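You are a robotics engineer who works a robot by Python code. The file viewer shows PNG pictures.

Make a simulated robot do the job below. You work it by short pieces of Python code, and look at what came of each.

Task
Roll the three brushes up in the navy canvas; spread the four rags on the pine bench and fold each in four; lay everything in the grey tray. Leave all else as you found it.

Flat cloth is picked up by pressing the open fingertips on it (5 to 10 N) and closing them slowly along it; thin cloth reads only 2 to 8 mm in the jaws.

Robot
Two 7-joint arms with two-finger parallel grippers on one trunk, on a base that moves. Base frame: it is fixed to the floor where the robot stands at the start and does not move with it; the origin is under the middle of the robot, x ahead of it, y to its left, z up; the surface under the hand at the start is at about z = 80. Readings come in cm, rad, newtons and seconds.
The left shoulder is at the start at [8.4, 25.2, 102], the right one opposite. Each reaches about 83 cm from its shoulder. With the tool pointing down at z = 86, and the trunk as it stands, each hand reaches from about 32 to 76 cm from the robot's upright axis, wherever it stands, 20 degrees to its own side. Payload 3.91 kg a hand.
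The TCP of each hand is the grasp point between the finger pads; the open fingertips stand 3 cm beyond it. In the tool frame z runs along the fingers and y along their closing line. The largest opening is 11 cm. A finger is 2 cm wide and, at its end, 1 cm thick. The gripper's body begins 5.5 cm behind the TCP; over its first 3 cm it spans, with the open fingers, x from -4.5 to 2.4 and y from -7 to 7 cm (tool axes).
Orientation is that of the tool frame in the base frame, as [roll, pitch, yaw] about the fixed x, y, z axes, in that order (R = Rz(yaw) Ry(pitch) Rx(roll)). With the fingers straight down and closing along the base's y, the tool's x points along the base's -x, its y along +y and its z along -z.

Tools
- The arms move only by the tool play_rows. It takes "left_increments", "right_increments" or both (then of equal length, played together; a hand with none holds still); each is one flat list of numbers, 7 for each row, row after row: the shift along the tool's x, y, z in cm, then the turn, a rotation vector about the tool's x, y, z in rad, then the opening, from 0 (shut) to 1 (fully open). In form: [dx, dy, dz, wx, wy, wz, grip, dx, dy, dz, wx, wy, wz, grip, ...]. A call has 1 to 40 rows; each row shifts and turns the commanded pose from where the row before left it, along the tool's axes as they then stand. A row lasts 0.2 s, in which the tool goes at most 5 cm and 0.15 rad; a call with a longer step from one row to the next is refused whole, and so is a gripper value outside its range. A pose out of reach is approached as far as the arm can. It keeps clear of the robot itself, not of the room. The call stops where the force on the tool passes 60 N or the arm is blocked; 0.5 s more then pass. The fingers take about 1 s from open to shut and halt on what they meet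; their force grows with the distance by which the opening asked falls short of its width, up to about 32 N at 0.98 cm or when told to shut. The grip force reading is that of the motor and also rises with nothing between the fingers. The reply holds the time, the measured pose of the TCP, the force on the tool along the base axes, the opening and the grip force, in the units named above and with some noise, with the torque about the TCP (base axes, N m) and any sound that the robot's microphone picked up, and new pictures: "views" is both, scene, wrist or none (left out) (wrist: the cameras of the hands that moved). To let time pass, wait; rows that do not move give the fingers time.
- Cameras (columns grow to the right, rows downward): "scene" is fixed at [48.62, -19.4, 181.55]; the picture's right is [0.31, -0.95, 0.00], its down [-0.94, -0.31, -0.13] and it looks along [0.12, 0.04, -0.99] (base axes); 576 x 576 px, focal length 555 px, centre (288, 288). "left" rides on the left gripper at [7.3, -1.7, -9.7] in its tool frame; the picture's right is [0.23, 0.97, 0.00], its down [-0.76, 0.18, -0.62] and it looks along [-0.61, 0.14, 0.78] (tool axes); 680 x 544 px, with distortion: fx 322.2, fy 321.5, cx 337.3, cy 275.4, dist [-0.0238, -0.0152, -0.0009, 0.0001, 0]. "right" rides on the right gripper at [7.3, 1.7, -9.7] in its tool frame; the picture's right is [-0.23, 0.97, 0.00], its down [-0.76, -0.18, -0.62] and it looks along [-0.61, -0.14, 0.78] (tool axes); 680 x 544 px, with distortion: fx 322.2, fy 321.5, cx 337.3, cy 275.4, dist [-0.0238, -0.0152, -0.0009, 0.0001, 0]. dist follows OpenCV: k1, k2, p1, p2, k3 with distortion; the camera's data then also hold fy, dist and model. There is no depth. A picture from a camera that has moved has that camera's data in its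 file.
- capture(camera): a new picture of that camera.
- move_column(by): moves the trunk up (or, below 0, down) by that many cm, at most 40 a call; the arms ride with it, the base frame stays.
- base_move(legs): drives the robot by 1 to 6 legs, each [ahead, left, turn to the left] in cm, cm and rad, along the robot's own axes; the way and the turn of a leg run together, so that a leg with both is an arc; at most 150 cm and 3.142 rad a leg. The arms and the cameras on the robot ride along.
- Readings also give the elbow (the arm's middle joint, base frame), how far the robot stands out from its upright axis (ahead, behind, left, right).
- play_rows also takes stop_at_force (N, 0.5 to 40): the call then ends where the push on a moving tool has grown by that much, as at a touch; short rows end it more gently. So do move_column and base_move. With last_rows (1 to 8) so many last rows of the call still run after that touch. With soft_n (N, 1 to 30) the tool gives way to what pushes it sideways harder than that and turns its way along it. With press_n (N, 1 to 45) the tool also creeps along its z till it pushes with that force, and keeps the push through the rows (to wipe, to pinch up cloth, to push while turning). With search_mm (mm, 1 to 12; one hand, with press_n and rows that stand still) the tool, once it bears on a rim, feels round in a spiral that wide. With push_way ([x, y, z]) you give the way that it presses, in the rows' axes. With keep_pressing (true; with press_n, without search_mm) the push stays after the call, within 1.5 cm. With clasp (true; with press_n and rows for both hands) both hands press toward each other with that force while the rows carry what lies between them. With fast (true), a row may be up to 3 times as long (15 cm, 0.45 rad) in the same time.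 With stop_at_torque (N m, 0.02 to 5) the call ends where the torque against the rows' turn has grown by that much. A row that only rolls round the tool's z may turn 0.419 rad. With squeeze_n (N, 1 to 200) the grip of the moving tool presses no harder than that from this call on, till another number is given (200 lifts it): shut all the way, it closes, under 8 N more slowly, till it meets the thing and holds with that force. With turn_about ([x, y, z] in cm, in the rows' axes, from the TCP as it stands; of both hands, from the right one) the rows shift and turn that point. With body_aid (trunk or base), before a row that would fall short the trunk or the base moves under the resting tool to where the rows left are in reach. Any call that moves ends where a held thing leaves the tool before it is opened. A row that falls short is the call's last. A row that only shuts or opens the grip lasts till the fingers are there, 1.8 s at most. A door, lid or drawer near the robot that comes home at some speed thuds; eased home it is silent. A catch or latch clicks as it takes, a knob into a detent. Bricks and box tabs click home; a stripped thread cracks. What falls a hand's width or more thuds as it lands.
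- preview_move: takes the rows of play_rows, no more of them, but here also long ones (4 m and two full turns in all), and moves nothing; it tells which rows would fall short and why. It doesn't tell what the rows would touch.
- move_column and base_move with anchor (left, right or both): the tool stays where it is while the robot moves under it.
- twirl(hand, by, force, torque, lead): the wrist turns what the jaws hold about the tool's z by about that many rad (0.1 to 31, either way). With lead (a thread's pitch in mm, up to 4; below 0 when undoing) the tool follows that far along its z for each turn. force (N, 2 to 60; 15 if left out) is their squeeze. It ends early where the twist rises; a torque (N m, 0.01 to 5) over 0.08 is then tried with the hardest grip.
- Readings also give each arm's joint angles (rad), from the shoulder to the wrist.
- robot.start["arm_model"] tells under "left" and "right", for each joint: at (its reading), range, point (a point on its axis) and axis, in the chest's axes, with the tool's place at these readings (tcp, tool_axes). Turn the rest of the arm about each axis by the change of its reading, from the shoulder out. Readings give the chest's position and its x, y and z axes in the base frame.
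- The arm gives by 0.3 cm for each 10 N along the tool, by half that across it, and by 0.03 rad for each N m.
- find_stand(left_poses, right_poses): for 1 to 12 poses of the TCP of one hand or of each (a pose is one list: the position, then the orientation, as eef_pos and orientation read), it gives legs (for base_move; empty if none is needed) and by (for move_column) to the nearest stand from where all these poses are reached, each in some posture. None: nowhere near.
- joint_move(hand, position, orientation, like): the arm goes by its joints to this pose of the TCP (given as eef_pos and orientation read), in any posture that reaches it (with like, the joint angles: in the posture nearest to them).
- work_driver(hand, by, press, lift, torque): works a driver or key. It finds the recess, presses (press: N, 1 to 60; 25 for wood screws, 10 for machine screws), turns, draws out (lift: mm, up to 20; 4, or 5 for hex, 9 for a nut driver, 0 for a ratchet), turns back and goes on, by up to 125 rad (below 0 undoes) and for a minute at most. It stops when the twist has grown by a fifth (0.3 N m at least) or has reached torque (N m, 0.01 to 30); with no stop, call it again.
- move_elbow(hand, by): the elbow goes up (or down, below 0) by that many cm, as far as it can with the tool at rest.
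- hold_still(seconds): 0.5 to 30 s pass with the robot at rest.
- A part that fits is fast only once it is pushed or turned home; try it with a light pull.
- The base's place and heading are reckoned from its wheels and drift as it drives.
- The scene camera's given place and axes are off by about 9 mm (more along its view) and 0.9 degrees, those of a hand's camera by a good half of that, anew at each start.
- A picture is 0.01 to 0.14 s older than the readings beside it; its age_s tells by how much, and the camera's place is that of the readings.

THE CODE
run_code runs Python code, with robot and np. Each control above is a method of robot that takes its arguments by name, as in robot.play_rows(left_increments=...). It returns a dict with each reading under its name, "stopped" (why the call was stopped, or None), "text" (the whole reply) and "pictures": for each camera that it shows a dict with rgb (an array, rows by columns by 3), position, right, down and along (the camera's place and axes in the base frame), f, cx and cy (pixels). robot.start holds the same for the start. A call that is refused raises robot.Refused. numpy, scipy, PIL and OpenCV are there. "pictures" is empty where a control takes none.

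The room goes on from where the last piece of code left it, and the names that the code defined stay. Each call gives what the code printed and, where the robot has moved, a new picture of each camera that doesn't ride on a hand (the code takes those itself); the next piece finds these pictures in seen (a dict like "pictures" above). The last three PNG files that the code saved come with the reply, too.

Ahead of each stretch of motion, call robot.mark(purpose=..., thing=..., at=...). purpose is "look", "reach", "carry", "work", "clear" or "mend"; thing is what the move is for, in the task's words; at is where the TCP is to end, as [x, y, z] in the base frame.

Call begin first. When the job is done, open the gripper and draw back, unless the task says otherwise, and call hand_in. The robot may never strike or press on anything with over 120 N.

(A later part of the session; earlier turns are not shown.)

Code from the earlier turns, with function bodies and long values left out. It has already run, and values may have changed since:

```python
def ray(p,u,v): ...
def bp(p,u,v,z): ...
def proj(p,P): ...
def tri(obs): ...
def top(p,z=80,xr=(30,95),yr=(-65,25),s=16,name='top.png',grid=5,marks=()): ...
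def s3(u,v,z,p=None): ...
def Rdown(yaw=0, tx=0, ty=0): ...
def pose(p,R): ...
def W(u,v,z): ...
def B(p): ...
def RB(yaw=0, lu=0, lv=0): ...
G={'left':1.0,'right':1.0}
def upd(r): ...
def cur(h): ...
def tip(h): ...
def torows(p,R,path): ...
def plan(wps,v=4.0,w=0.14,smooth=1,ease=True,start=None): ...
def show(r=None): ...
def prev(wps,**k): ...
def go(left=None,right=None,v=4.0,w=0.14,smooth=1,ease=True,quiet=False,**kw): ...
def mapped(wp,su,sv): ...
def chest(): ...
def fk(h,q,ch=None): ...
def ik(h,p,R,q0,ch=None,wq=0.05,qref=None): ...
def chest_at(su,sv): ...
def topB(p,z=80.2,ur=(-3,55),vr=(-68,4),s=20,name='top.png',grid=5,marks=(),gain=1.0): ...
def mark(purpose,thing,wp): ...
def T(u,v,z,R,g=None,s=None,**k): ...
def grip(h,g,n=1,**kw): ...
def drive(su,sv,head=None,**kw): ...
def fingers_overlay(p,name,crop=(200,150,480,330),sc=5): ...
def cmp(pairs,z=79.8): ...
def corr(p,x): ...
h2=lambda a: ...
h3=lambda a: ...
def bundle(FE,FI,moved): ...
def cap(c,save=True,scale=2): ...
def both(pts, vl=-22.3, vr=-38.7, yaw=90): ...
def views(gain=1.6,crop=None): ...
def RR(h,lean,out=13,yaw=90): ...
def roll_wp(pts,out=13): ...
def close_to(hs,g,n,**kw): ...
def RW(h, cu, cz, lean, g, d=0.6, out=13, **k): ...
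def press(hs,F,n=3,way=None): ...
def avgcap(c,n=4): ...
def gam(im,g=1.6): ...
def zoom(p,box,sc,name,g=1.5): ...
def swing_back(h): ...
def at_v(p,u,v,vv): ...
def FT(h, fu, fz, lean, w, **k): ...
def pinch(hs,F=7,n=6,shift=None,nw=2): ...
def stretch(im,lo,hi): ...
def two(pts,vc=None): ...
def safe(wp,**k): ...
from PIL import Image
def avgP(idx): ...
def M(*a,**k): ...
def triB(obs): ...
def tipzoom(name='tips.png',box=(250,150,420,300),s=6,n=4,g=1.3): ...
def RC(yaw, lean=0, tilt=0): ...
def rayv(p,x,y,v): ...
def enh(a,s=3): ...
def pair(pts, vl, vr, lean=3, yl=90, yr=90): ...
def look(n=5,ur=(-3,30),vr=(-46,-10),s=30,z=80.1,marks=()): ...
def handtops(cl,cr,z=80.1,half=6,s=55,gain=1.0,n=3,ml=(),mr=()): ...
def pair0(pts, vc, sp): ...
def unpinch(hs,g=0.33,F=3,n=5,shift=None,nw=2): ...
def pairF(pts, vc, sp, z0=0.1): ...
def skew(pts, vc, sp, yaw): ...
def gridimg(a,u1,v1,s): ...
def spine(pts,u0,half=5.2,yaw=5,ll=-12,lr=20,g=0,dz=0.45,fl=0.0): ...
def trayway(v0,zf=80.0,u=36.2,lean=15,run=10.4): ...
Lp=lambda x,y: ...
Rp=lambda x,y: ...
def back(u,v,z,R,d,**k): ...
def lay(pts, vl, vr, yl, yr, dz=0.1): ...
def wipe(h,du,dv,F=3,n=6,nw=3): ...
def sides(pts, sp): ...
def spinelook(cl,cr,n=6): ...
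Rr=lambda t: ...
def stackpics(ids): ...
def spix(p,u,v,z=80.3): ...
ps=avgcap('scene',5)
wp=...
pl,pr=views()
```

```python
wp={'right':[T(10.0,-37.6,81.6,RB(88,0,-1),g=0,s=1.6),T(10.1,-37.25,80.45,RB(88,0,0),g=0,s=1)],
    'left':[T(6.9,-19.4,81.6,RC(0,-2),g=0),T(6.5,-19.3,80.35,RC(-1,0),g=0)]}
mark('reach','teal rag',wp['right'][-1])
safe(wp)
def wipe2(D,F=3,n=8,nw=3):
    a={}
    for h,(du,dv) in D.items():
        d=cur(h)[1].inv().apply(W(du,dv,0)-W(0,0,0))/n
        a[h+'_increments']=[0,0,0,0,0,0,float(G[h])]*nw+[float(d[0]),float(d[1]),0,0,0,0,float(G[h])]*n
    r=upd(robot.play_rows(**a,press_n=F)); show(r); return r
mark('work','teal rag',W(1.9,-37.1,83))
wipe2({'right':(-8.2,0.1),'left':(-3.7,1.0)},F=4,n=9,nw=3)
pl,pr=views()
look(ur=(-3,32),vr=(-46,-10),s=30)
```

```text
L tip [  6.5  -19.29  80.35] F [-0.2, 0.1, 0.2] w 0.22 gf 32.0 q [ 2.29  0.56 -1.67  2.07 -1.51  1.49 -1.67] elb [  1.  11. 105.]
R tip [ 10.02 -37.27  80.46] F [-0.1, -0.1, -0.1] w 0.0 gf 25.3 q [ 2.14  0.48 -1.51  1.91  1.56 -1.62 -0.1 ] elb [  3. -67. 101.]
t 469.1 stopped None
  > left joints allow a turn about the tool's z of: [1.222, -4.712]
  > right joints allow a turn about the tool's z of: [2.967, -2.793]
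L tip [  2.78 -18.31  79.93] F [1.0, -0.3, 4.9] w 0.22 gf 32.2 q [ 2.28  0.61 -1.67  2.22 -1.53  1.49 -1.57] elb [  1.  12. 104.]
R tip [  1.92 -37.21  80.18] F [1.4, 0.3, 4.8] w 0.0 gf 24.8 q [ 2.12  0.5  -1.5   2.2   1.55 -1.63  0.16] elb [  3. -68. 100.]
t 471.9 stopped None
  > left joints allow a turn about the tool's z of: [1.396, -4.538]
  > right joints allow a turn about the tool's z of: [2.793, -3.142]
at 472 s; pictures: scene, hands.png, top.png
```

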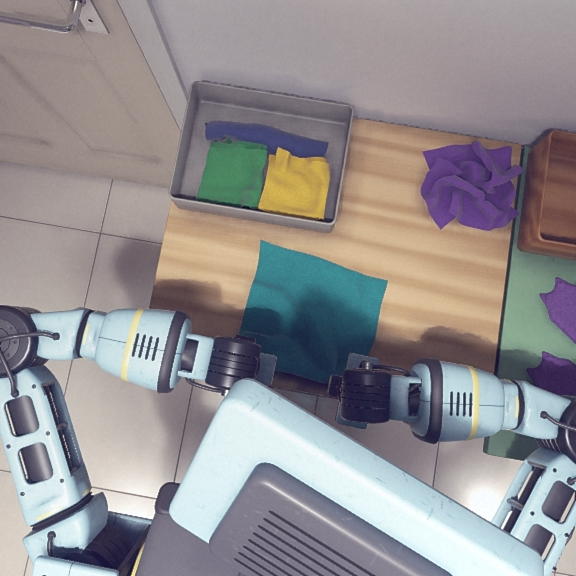

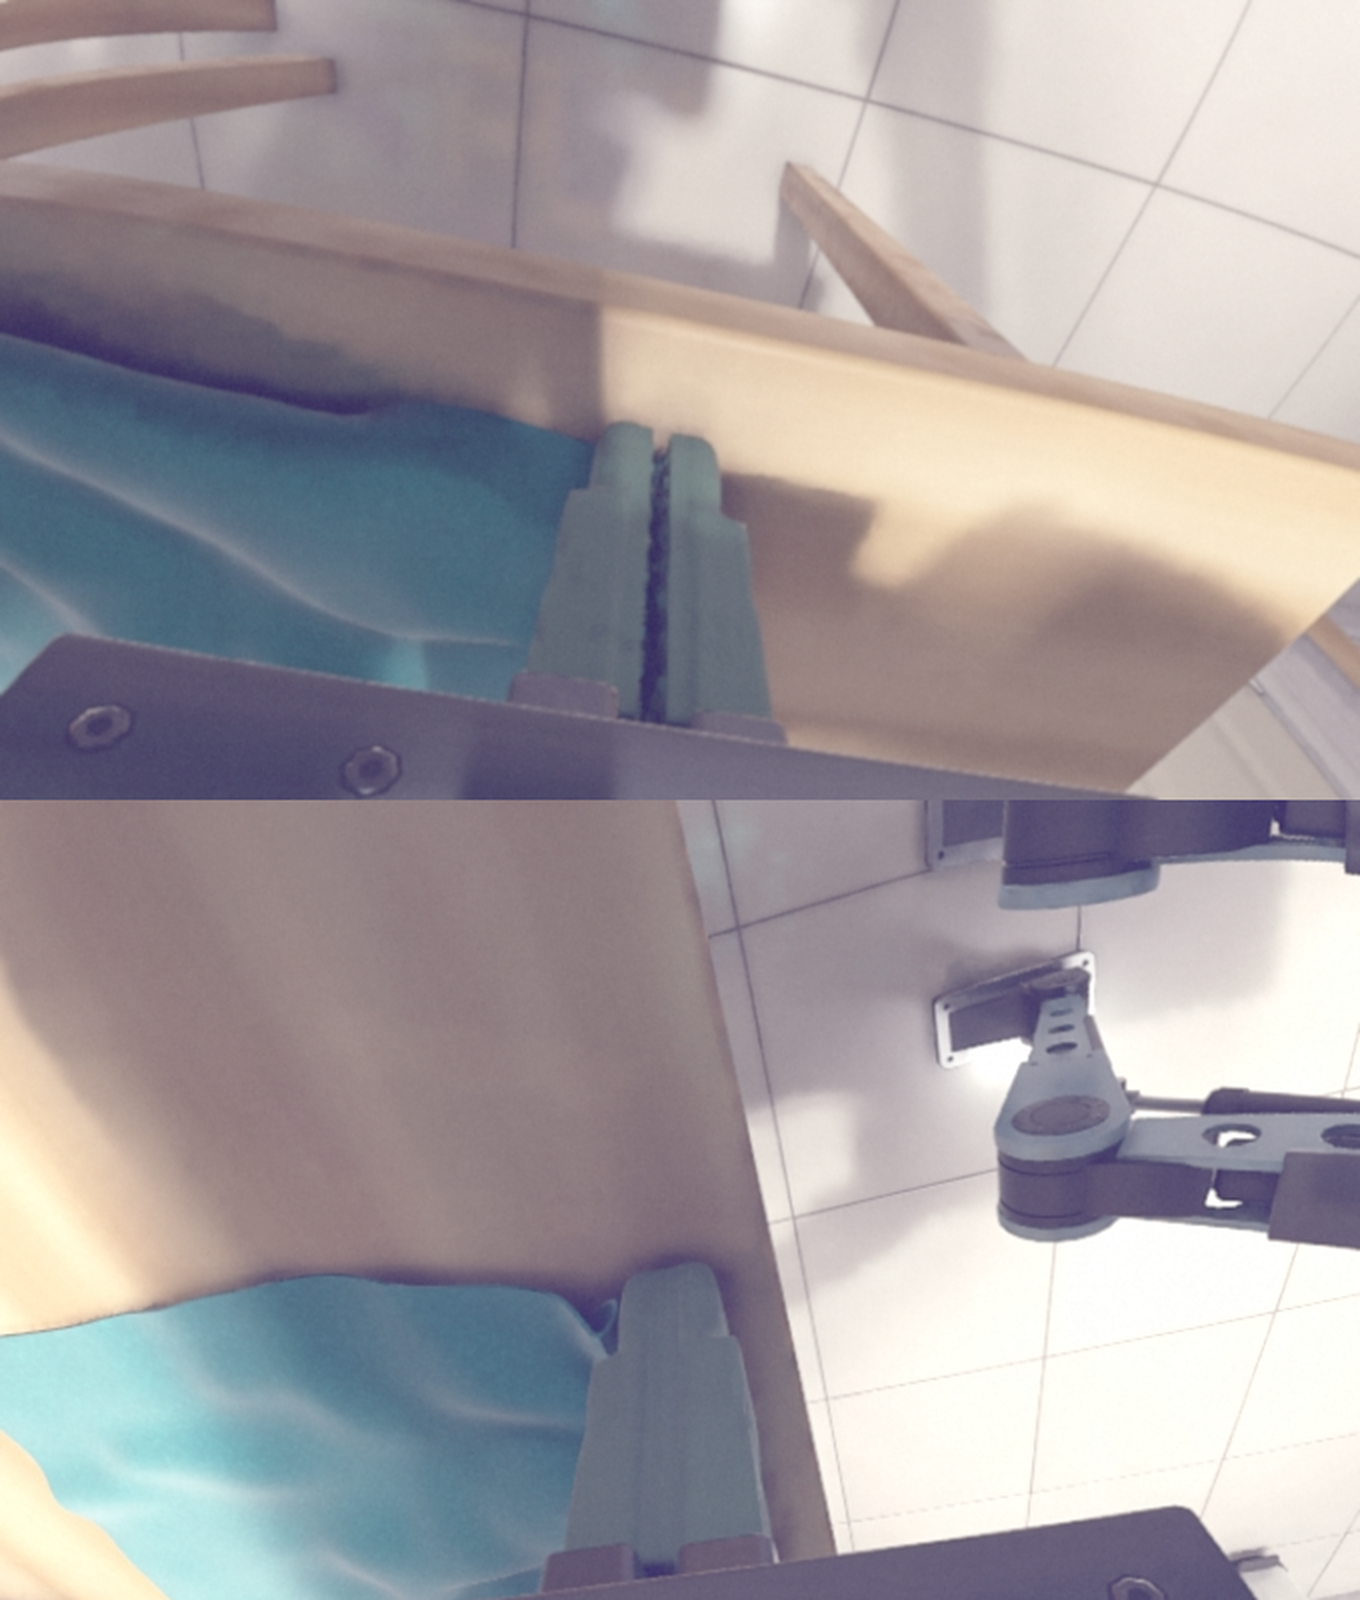

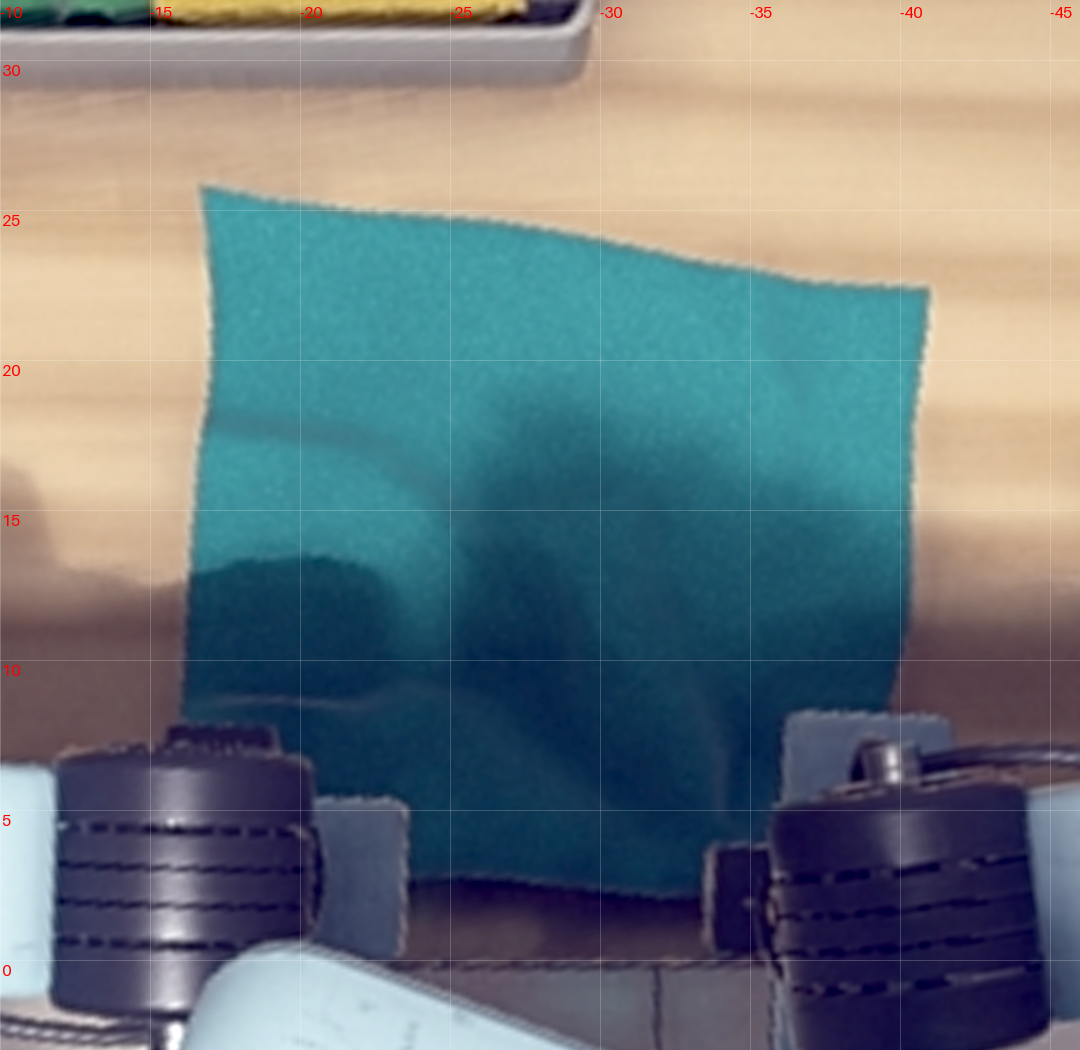

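```python
mark('clear','teal rag',W(9,-16,88))
unpinch(['left'],shift={'left':(0.2,1.7)})
wp={'left':[T(3.3,-16.3,83,RC(2,0),g=.31,s=2),T(9.5,-15,86,RB(70,0,0),g=.31)],
    'right':[T(2.2,-37.6,83,RB(88,0,0),g=0,s=2),T(8,-40,86,RB(84,0,0),g=0.2)]}
safe(wp)
pl,pr=views(gain=1.9)
handtops((8,-18),(7,-35),z=80.1,half=9,s=42,gain=2.0,n=6)
look(ur=(-3,32),vr=(-46,-10),s=30)
```

```text
L tip [  2.99 -16.67  79.94] F [-0.1, -0.5, 3.0] w 3.63 gf 0.0 q [ 2.27  0.67 -1.67  2.24 -1.53  1.49 -1.61] elb [ -1.  14. 104.]
R tip [  1.92 -37.21  80.18] F [1.3, 0.3, 5.1] w 0.0 gf 24.9 q [ 2.12  0.5  -1.5   2.2   1.55 -1.63  0.16] elb [  3. -68. 100.]
t 473.8 stopped None
  > left joints allow a turn about the tool's z of: [1.396, -4.538]
L tip [  9.56 -14.93  85.84] F [-0.3, 0.2, 0.3] w 3.33 gf 0.1 q [ 2.41  0.67 -1.65  1.99 -1.38  1.56 -0.61] elb [ -1.  14. 108.]
R tip [  7.93 -39.89  85.75] F [0.0, 0.0, -0.5] w 2.28 gf 0.2 q [ 2.21  0.56 -1.42  2.01  1.68 -1.72 -0.  ] elb [  2. -70. 103.]
t 476.9 stopped None
  > left joints allow a turn about the tool's z of: [2.443, -3.665]
  > right joints allow a turn about the tool's z of: [2.967, -2.967]
at 477 s; pictures: scene, hands.png, ht.png, top.png
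```

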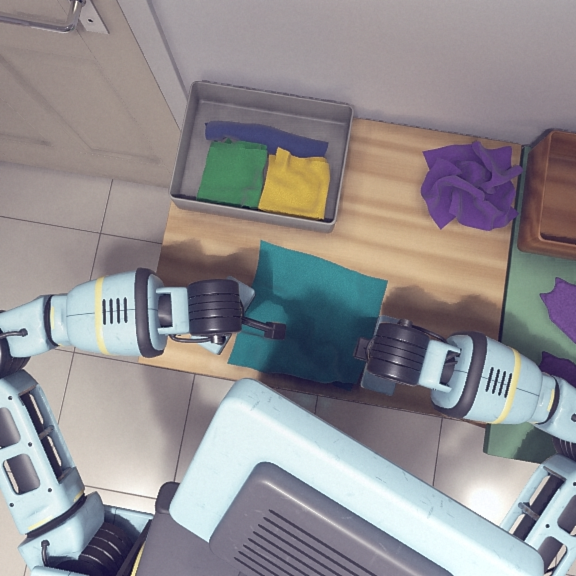

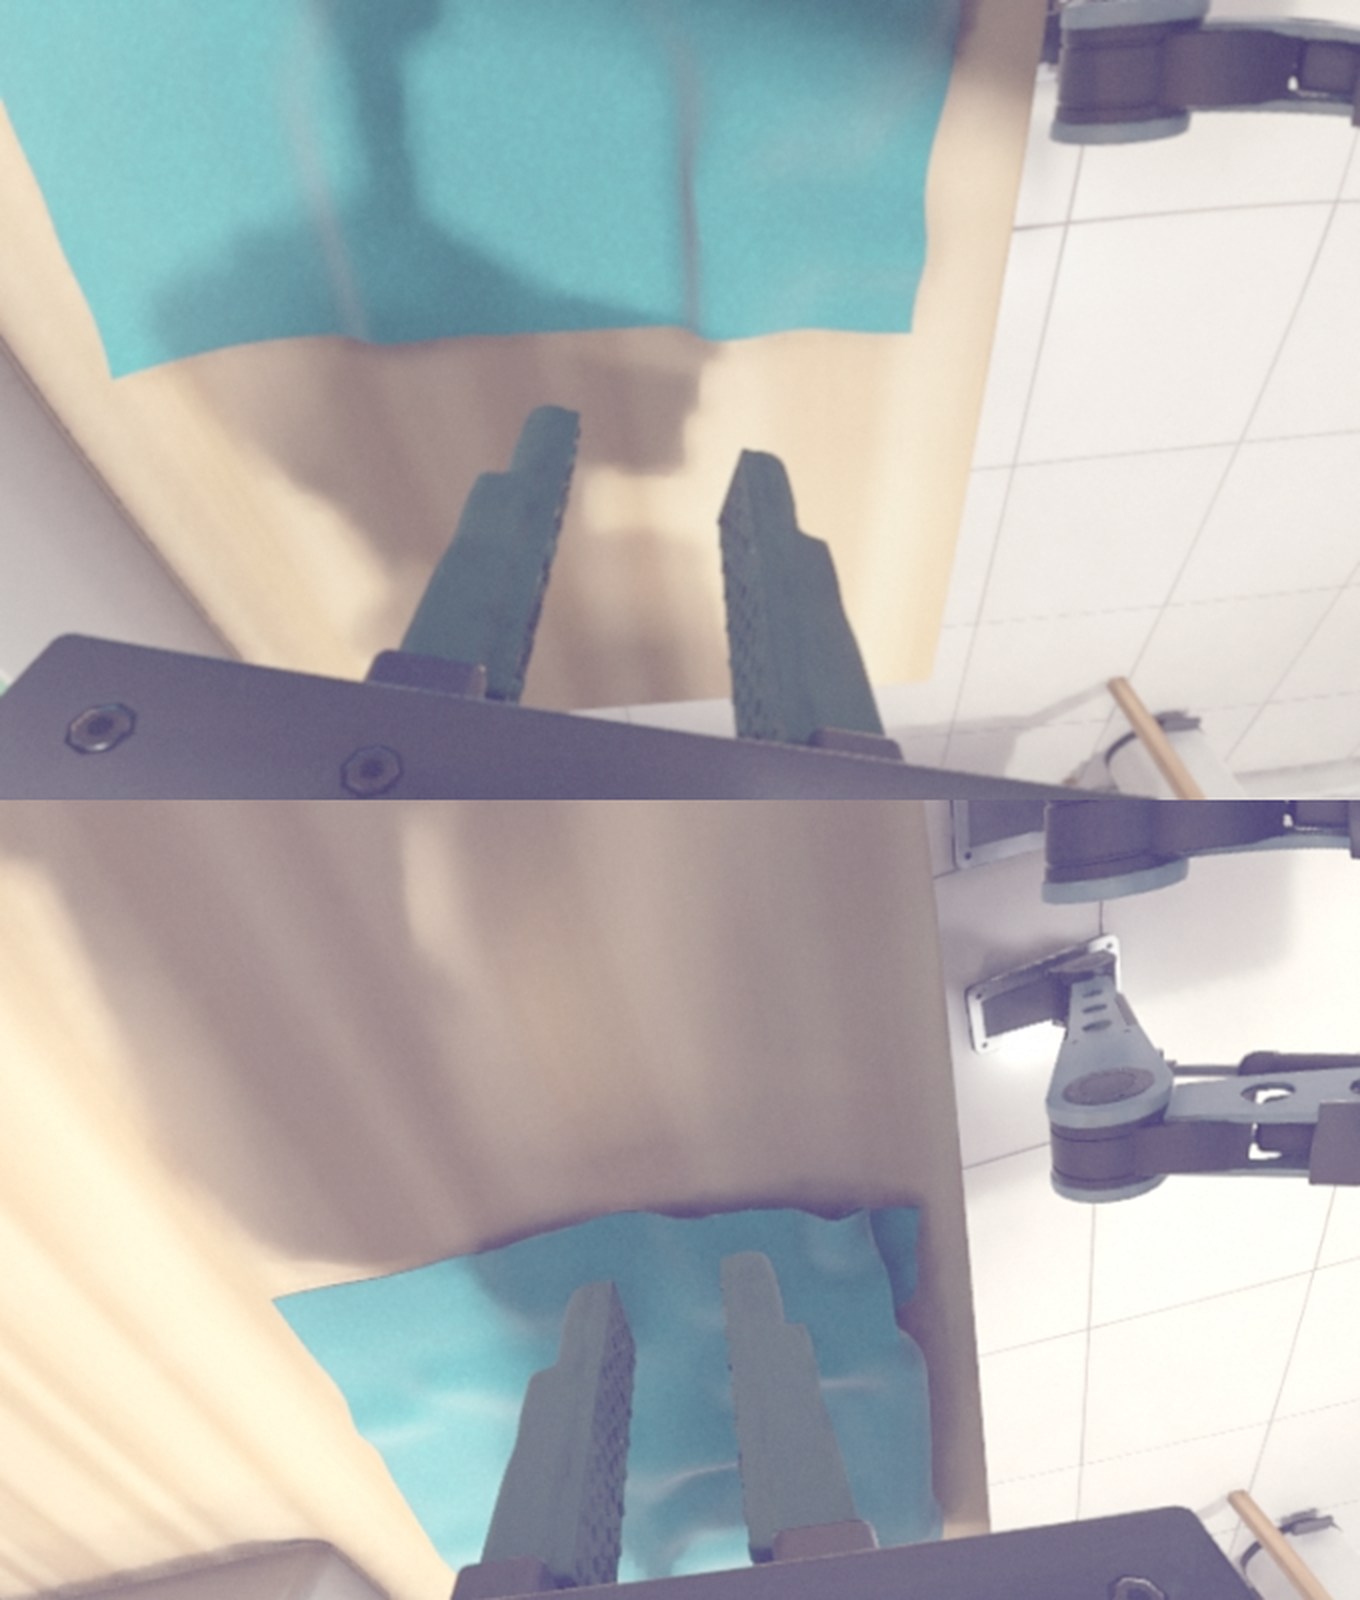

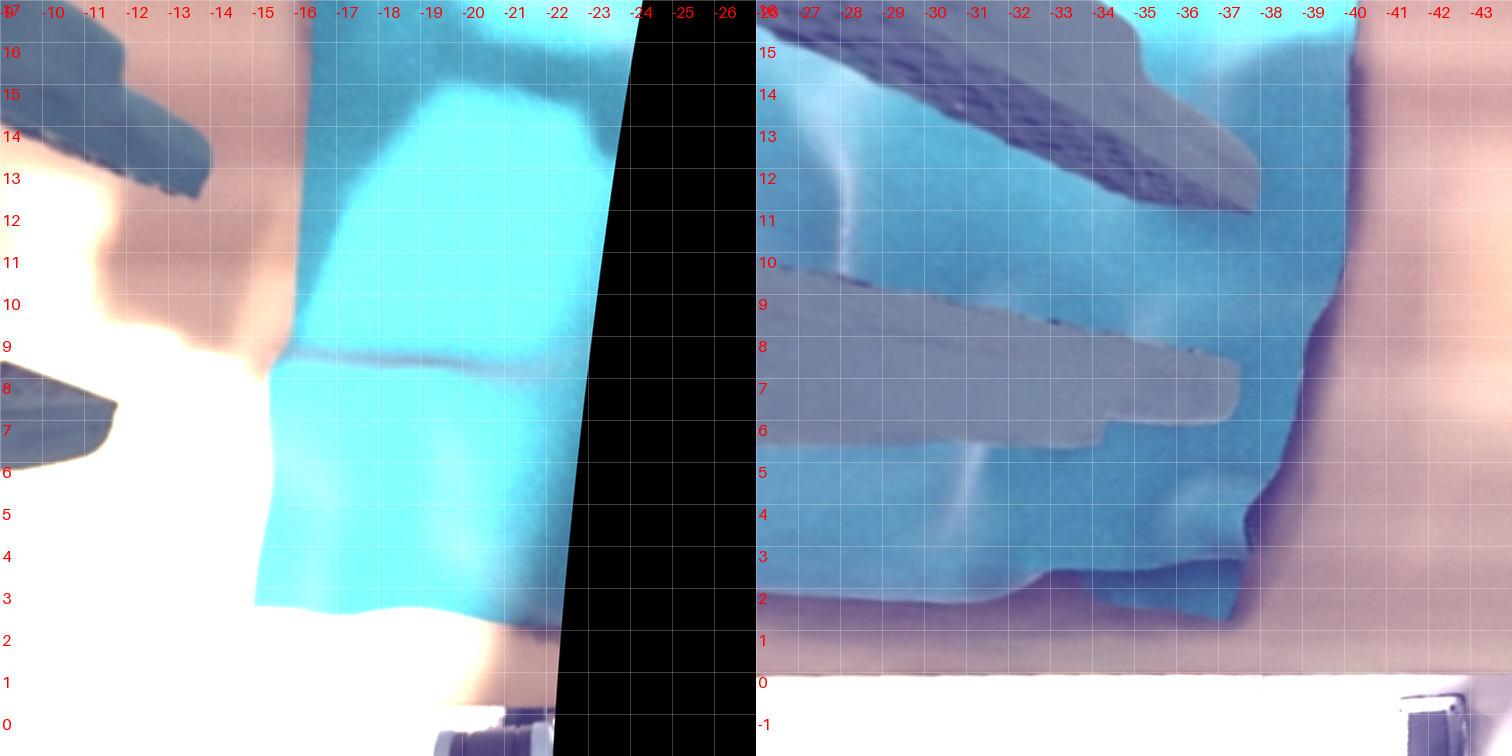

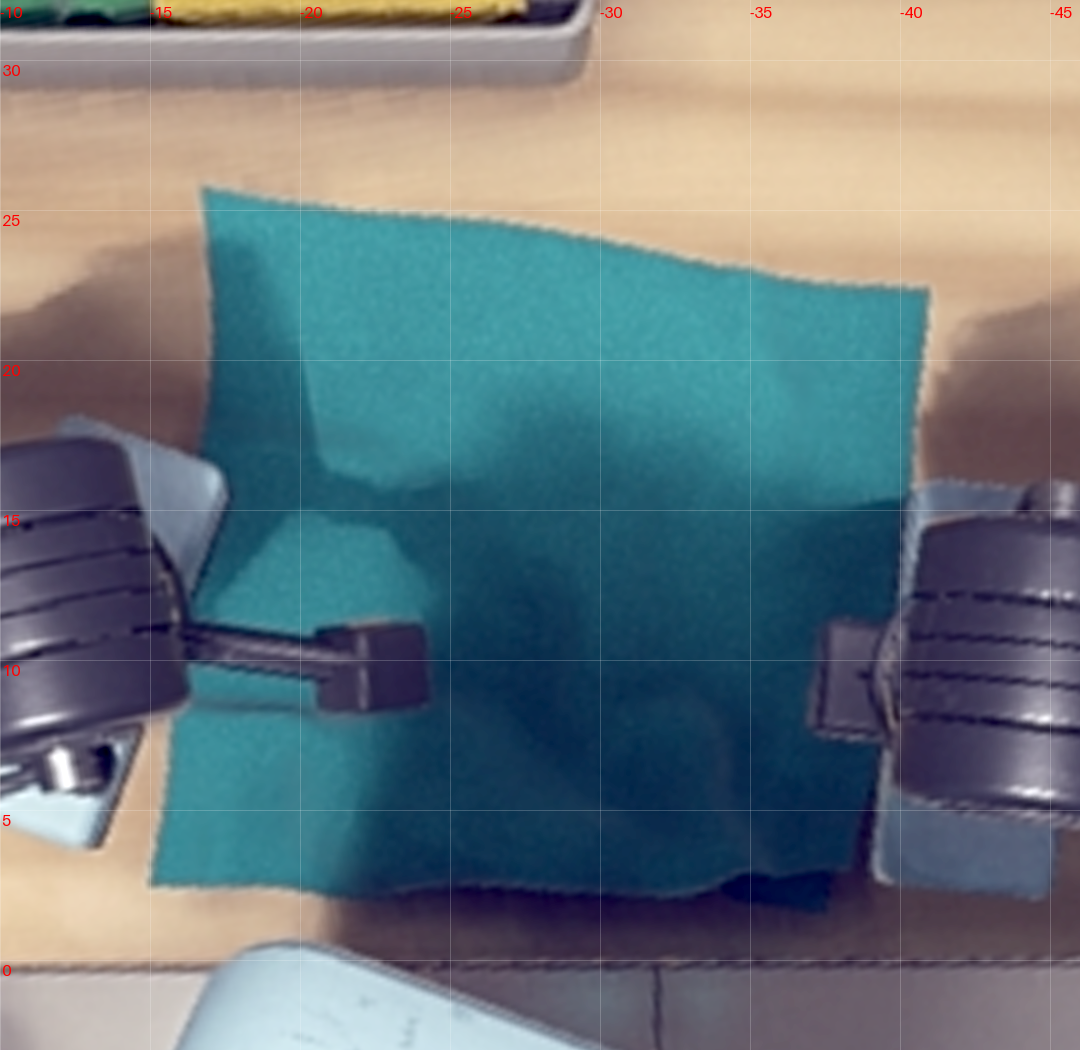

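```python
wp={'right':[T(1.3,-36.8,83,RB(84,0,0),g=0,s=3),T(1.2,-36.3,81.5,RB(84,0,0),g=0,s=1.5),T(1.4,-36.2,80.4,RB(84,0,0),g=0,s=1)],
    'left':[T(18.5,-34,84.5,RC(68,-10),g=0,s=4),T(20.3,-38.2,81.8,RC(68,-13),g=0,s=2.2),T(20.5,-38.8,80.55,RC(68,-13),g=0,s=1)]}
print(prev({'left':[wp['left'][-1],T(23.8,-39,80.3,RC(68,-13),g=0)]}))
mark('mend','teal rag',wp['left'][-1])
safe(wp)
p0=cap('right',False)
wipe2({'right':(0,0),'left':(3.2,-0.1)},F=4,n=6,nw=3)
p1=cap('right',False)
Image.fromarray(np.vstack([np.array(enh(p['rgb'][120:400,60:500],3)) for p in (p0,p1)])).save('a.png')
look(ur=(-3,32),vr=(-46,-10),s=30)
```

```text
every row is in reach
L tip [ 20.53 -38.8   80.56] F [-0.3, 0.0, 0.3] w 0.0 gf 21.9 q [ 2.2  -0.04 -1.59  1.03 -1.37  1.41 -0.89] elb [  5.  -9. 102.]
R tip [  1.41 -36.23  80.42] F [0.0, 0.2, 0.0] w 0.0 gf 21.6 q [ 2.12  0.46 -1.49  2.19  1.56 -1.65  0.26] elb [  3. -67. 100.]
t 479.8 stopped None
  > left joints allow a turn about the tool's z of: [2.094, -4.014]
  > right joints allow a turn about the tool's z of: [2.793, -3.142]
L tip [ 23.66 -39.02  79.92] F [-1.6, 0.7, 5.4] w 0.0 gf 22.0 q [ 2.18 -0.14 -1.59  0.78 -1.36  1.44 -1.05] elb [  4. -12. 102.]
R tip [  1.49 -36.19  80.11] F [1.0, 0.0, 3.6] w 0.0 gf 21.2 q [ 2.12  0.46 -1.5   2.18  1.55 -1.65  0.25] elb [  3. -67. 100.]
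t 482.0 stopped None
  > left joints allow a turn about the tool's z of: [1.92, -4.014]
  > right joints allow a turn about the tool's z of: [2.793, -3.142]
at 482 s; pictures: scene, a.png, top.png
```

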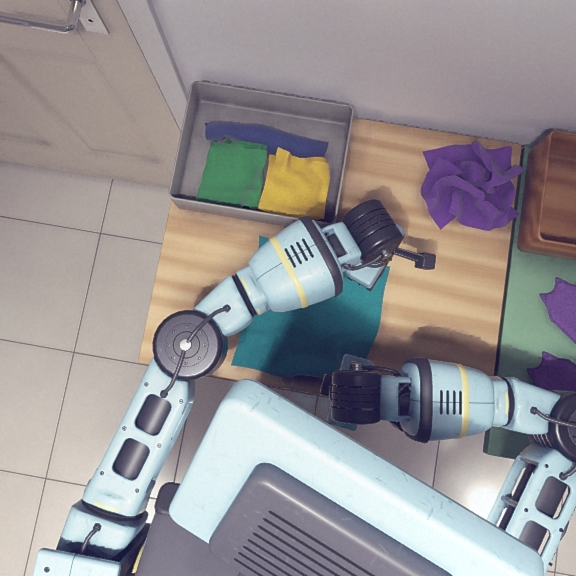

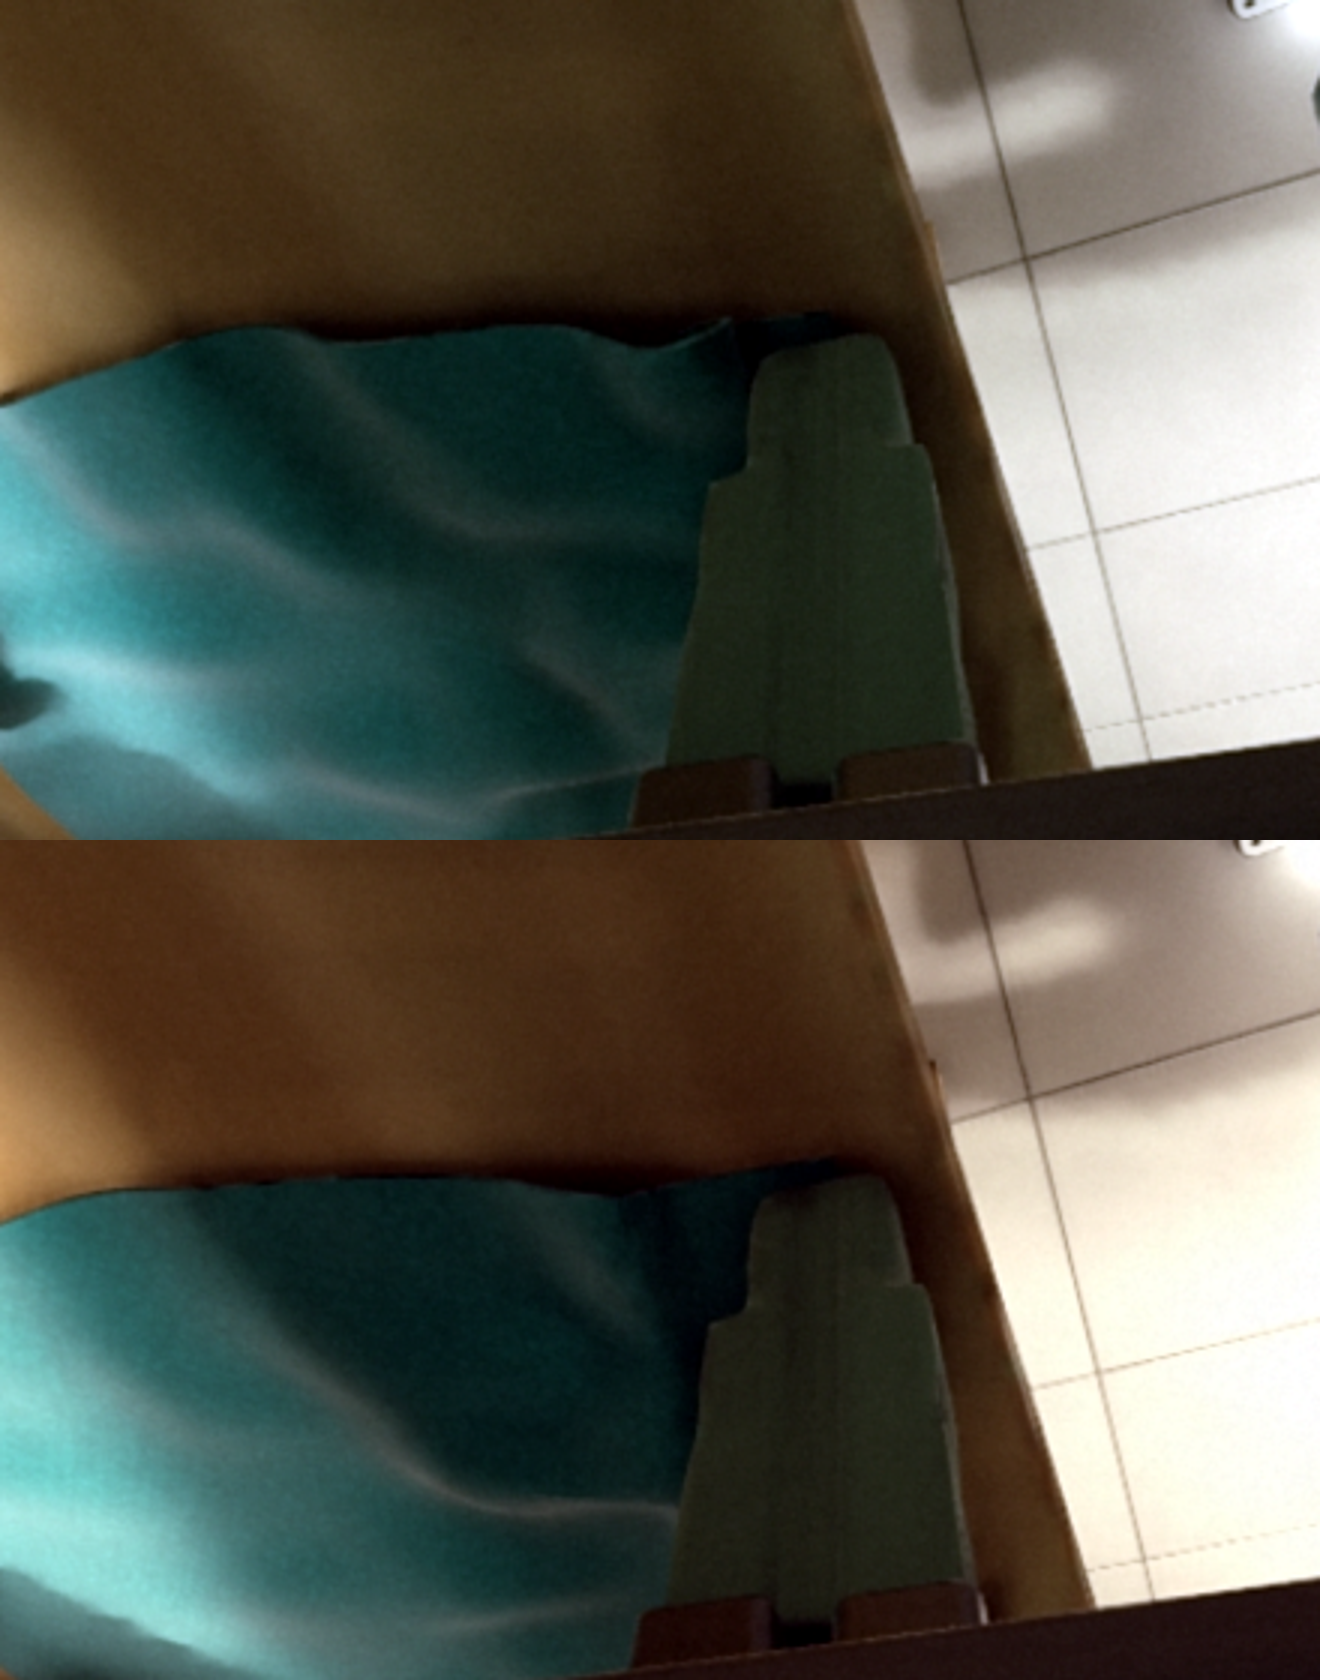

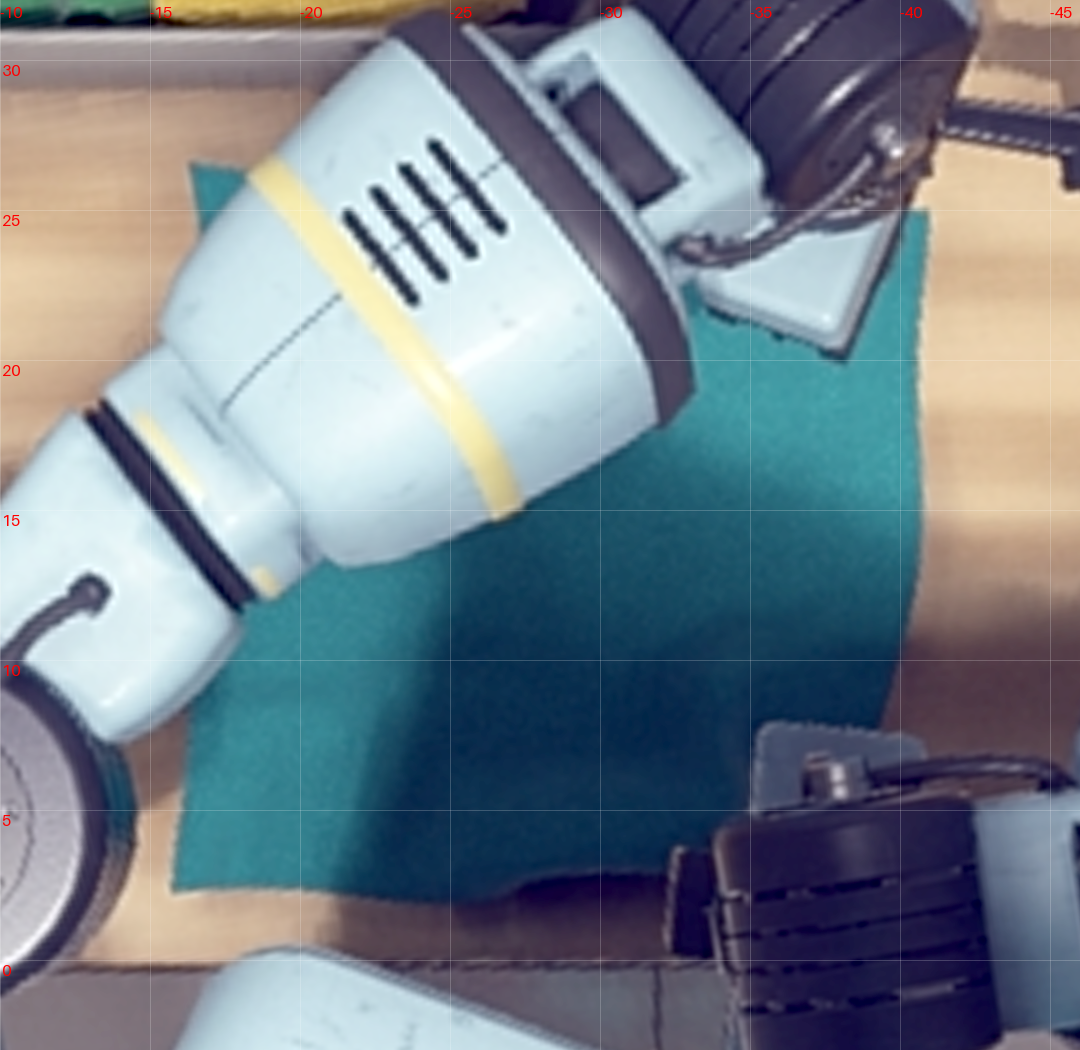

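```python
mark('work','teal rag',W(1.6,-38.9,83))
wipe('right',0.15,-2.7,F=4,n=5,nw=1)
wp={'right':[T(1.9,-39.1,82.8,RB(85,0,0),g=0,s=2),T(10,-41,85.5,RB(88,0,0),g=.25)],
    'left':[T(23,-38,83,RC(68,-12),g=0,s=2),T(15,-16,85.5,RC(86,0),g=.31,s=4.2)]}
mark('reach','teal rag',W(15,-16.5,83))
safe(wp)
pl,pr=views(gain=1.9)
handtops((14,-18),(9,-35),z=80.1,half=9,s=42,gain=1.6,n=6)
look(ur=(-3,32),vr=(-46,-10),s=30)
```

```text
L tip [ 23.65 -39.02  79.92] F [-1.6, 0.4, 5.1] w 0.0 gf 22.1 q [ 2.18 -0.14 -1.59  0.78 -1.36  1.44 -1.05] elb [  4. -12. 102.]
R tip [  1.52 -38.87  80.12] F [0.0, 0.8, 2.7] w 0.0 gf 21.3 q [ 2.11  0.55 -1.49  2.23  1.55 -1.65  0.21] elb [  2. -70. 100.]
t 483.6 stopped None
  > right joints allow a turn about the tool's z of: [2.793, -3.142]
L tip [ 15.08 -16.    85.3 ] F [-0.5, 0.1, 0.4] w 3.4 gf 0.0 q [ 2.38  0.57 -1.66  1.77 -1.4   1.56 -0.46] elb [  1.  11. 107.]
R tip [ 10.05 -41.07  85.32] F [-0.1, 0.1, -0.2] w 2.81 gf 0.1 q [ 2.18  0.57 -1.4   1.95  1.64 -1.73 -0.15] elb [  2. -70. 102.]
t 486.2 stopped None
  > left joints allow a turn about the tool's z of: [2.443, -3.491]
  > right joints allow a turn about the tool's z of: [3.142, -2.793]
at 486 s; pictures: scene, hands.png, ht.png, top.png
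```

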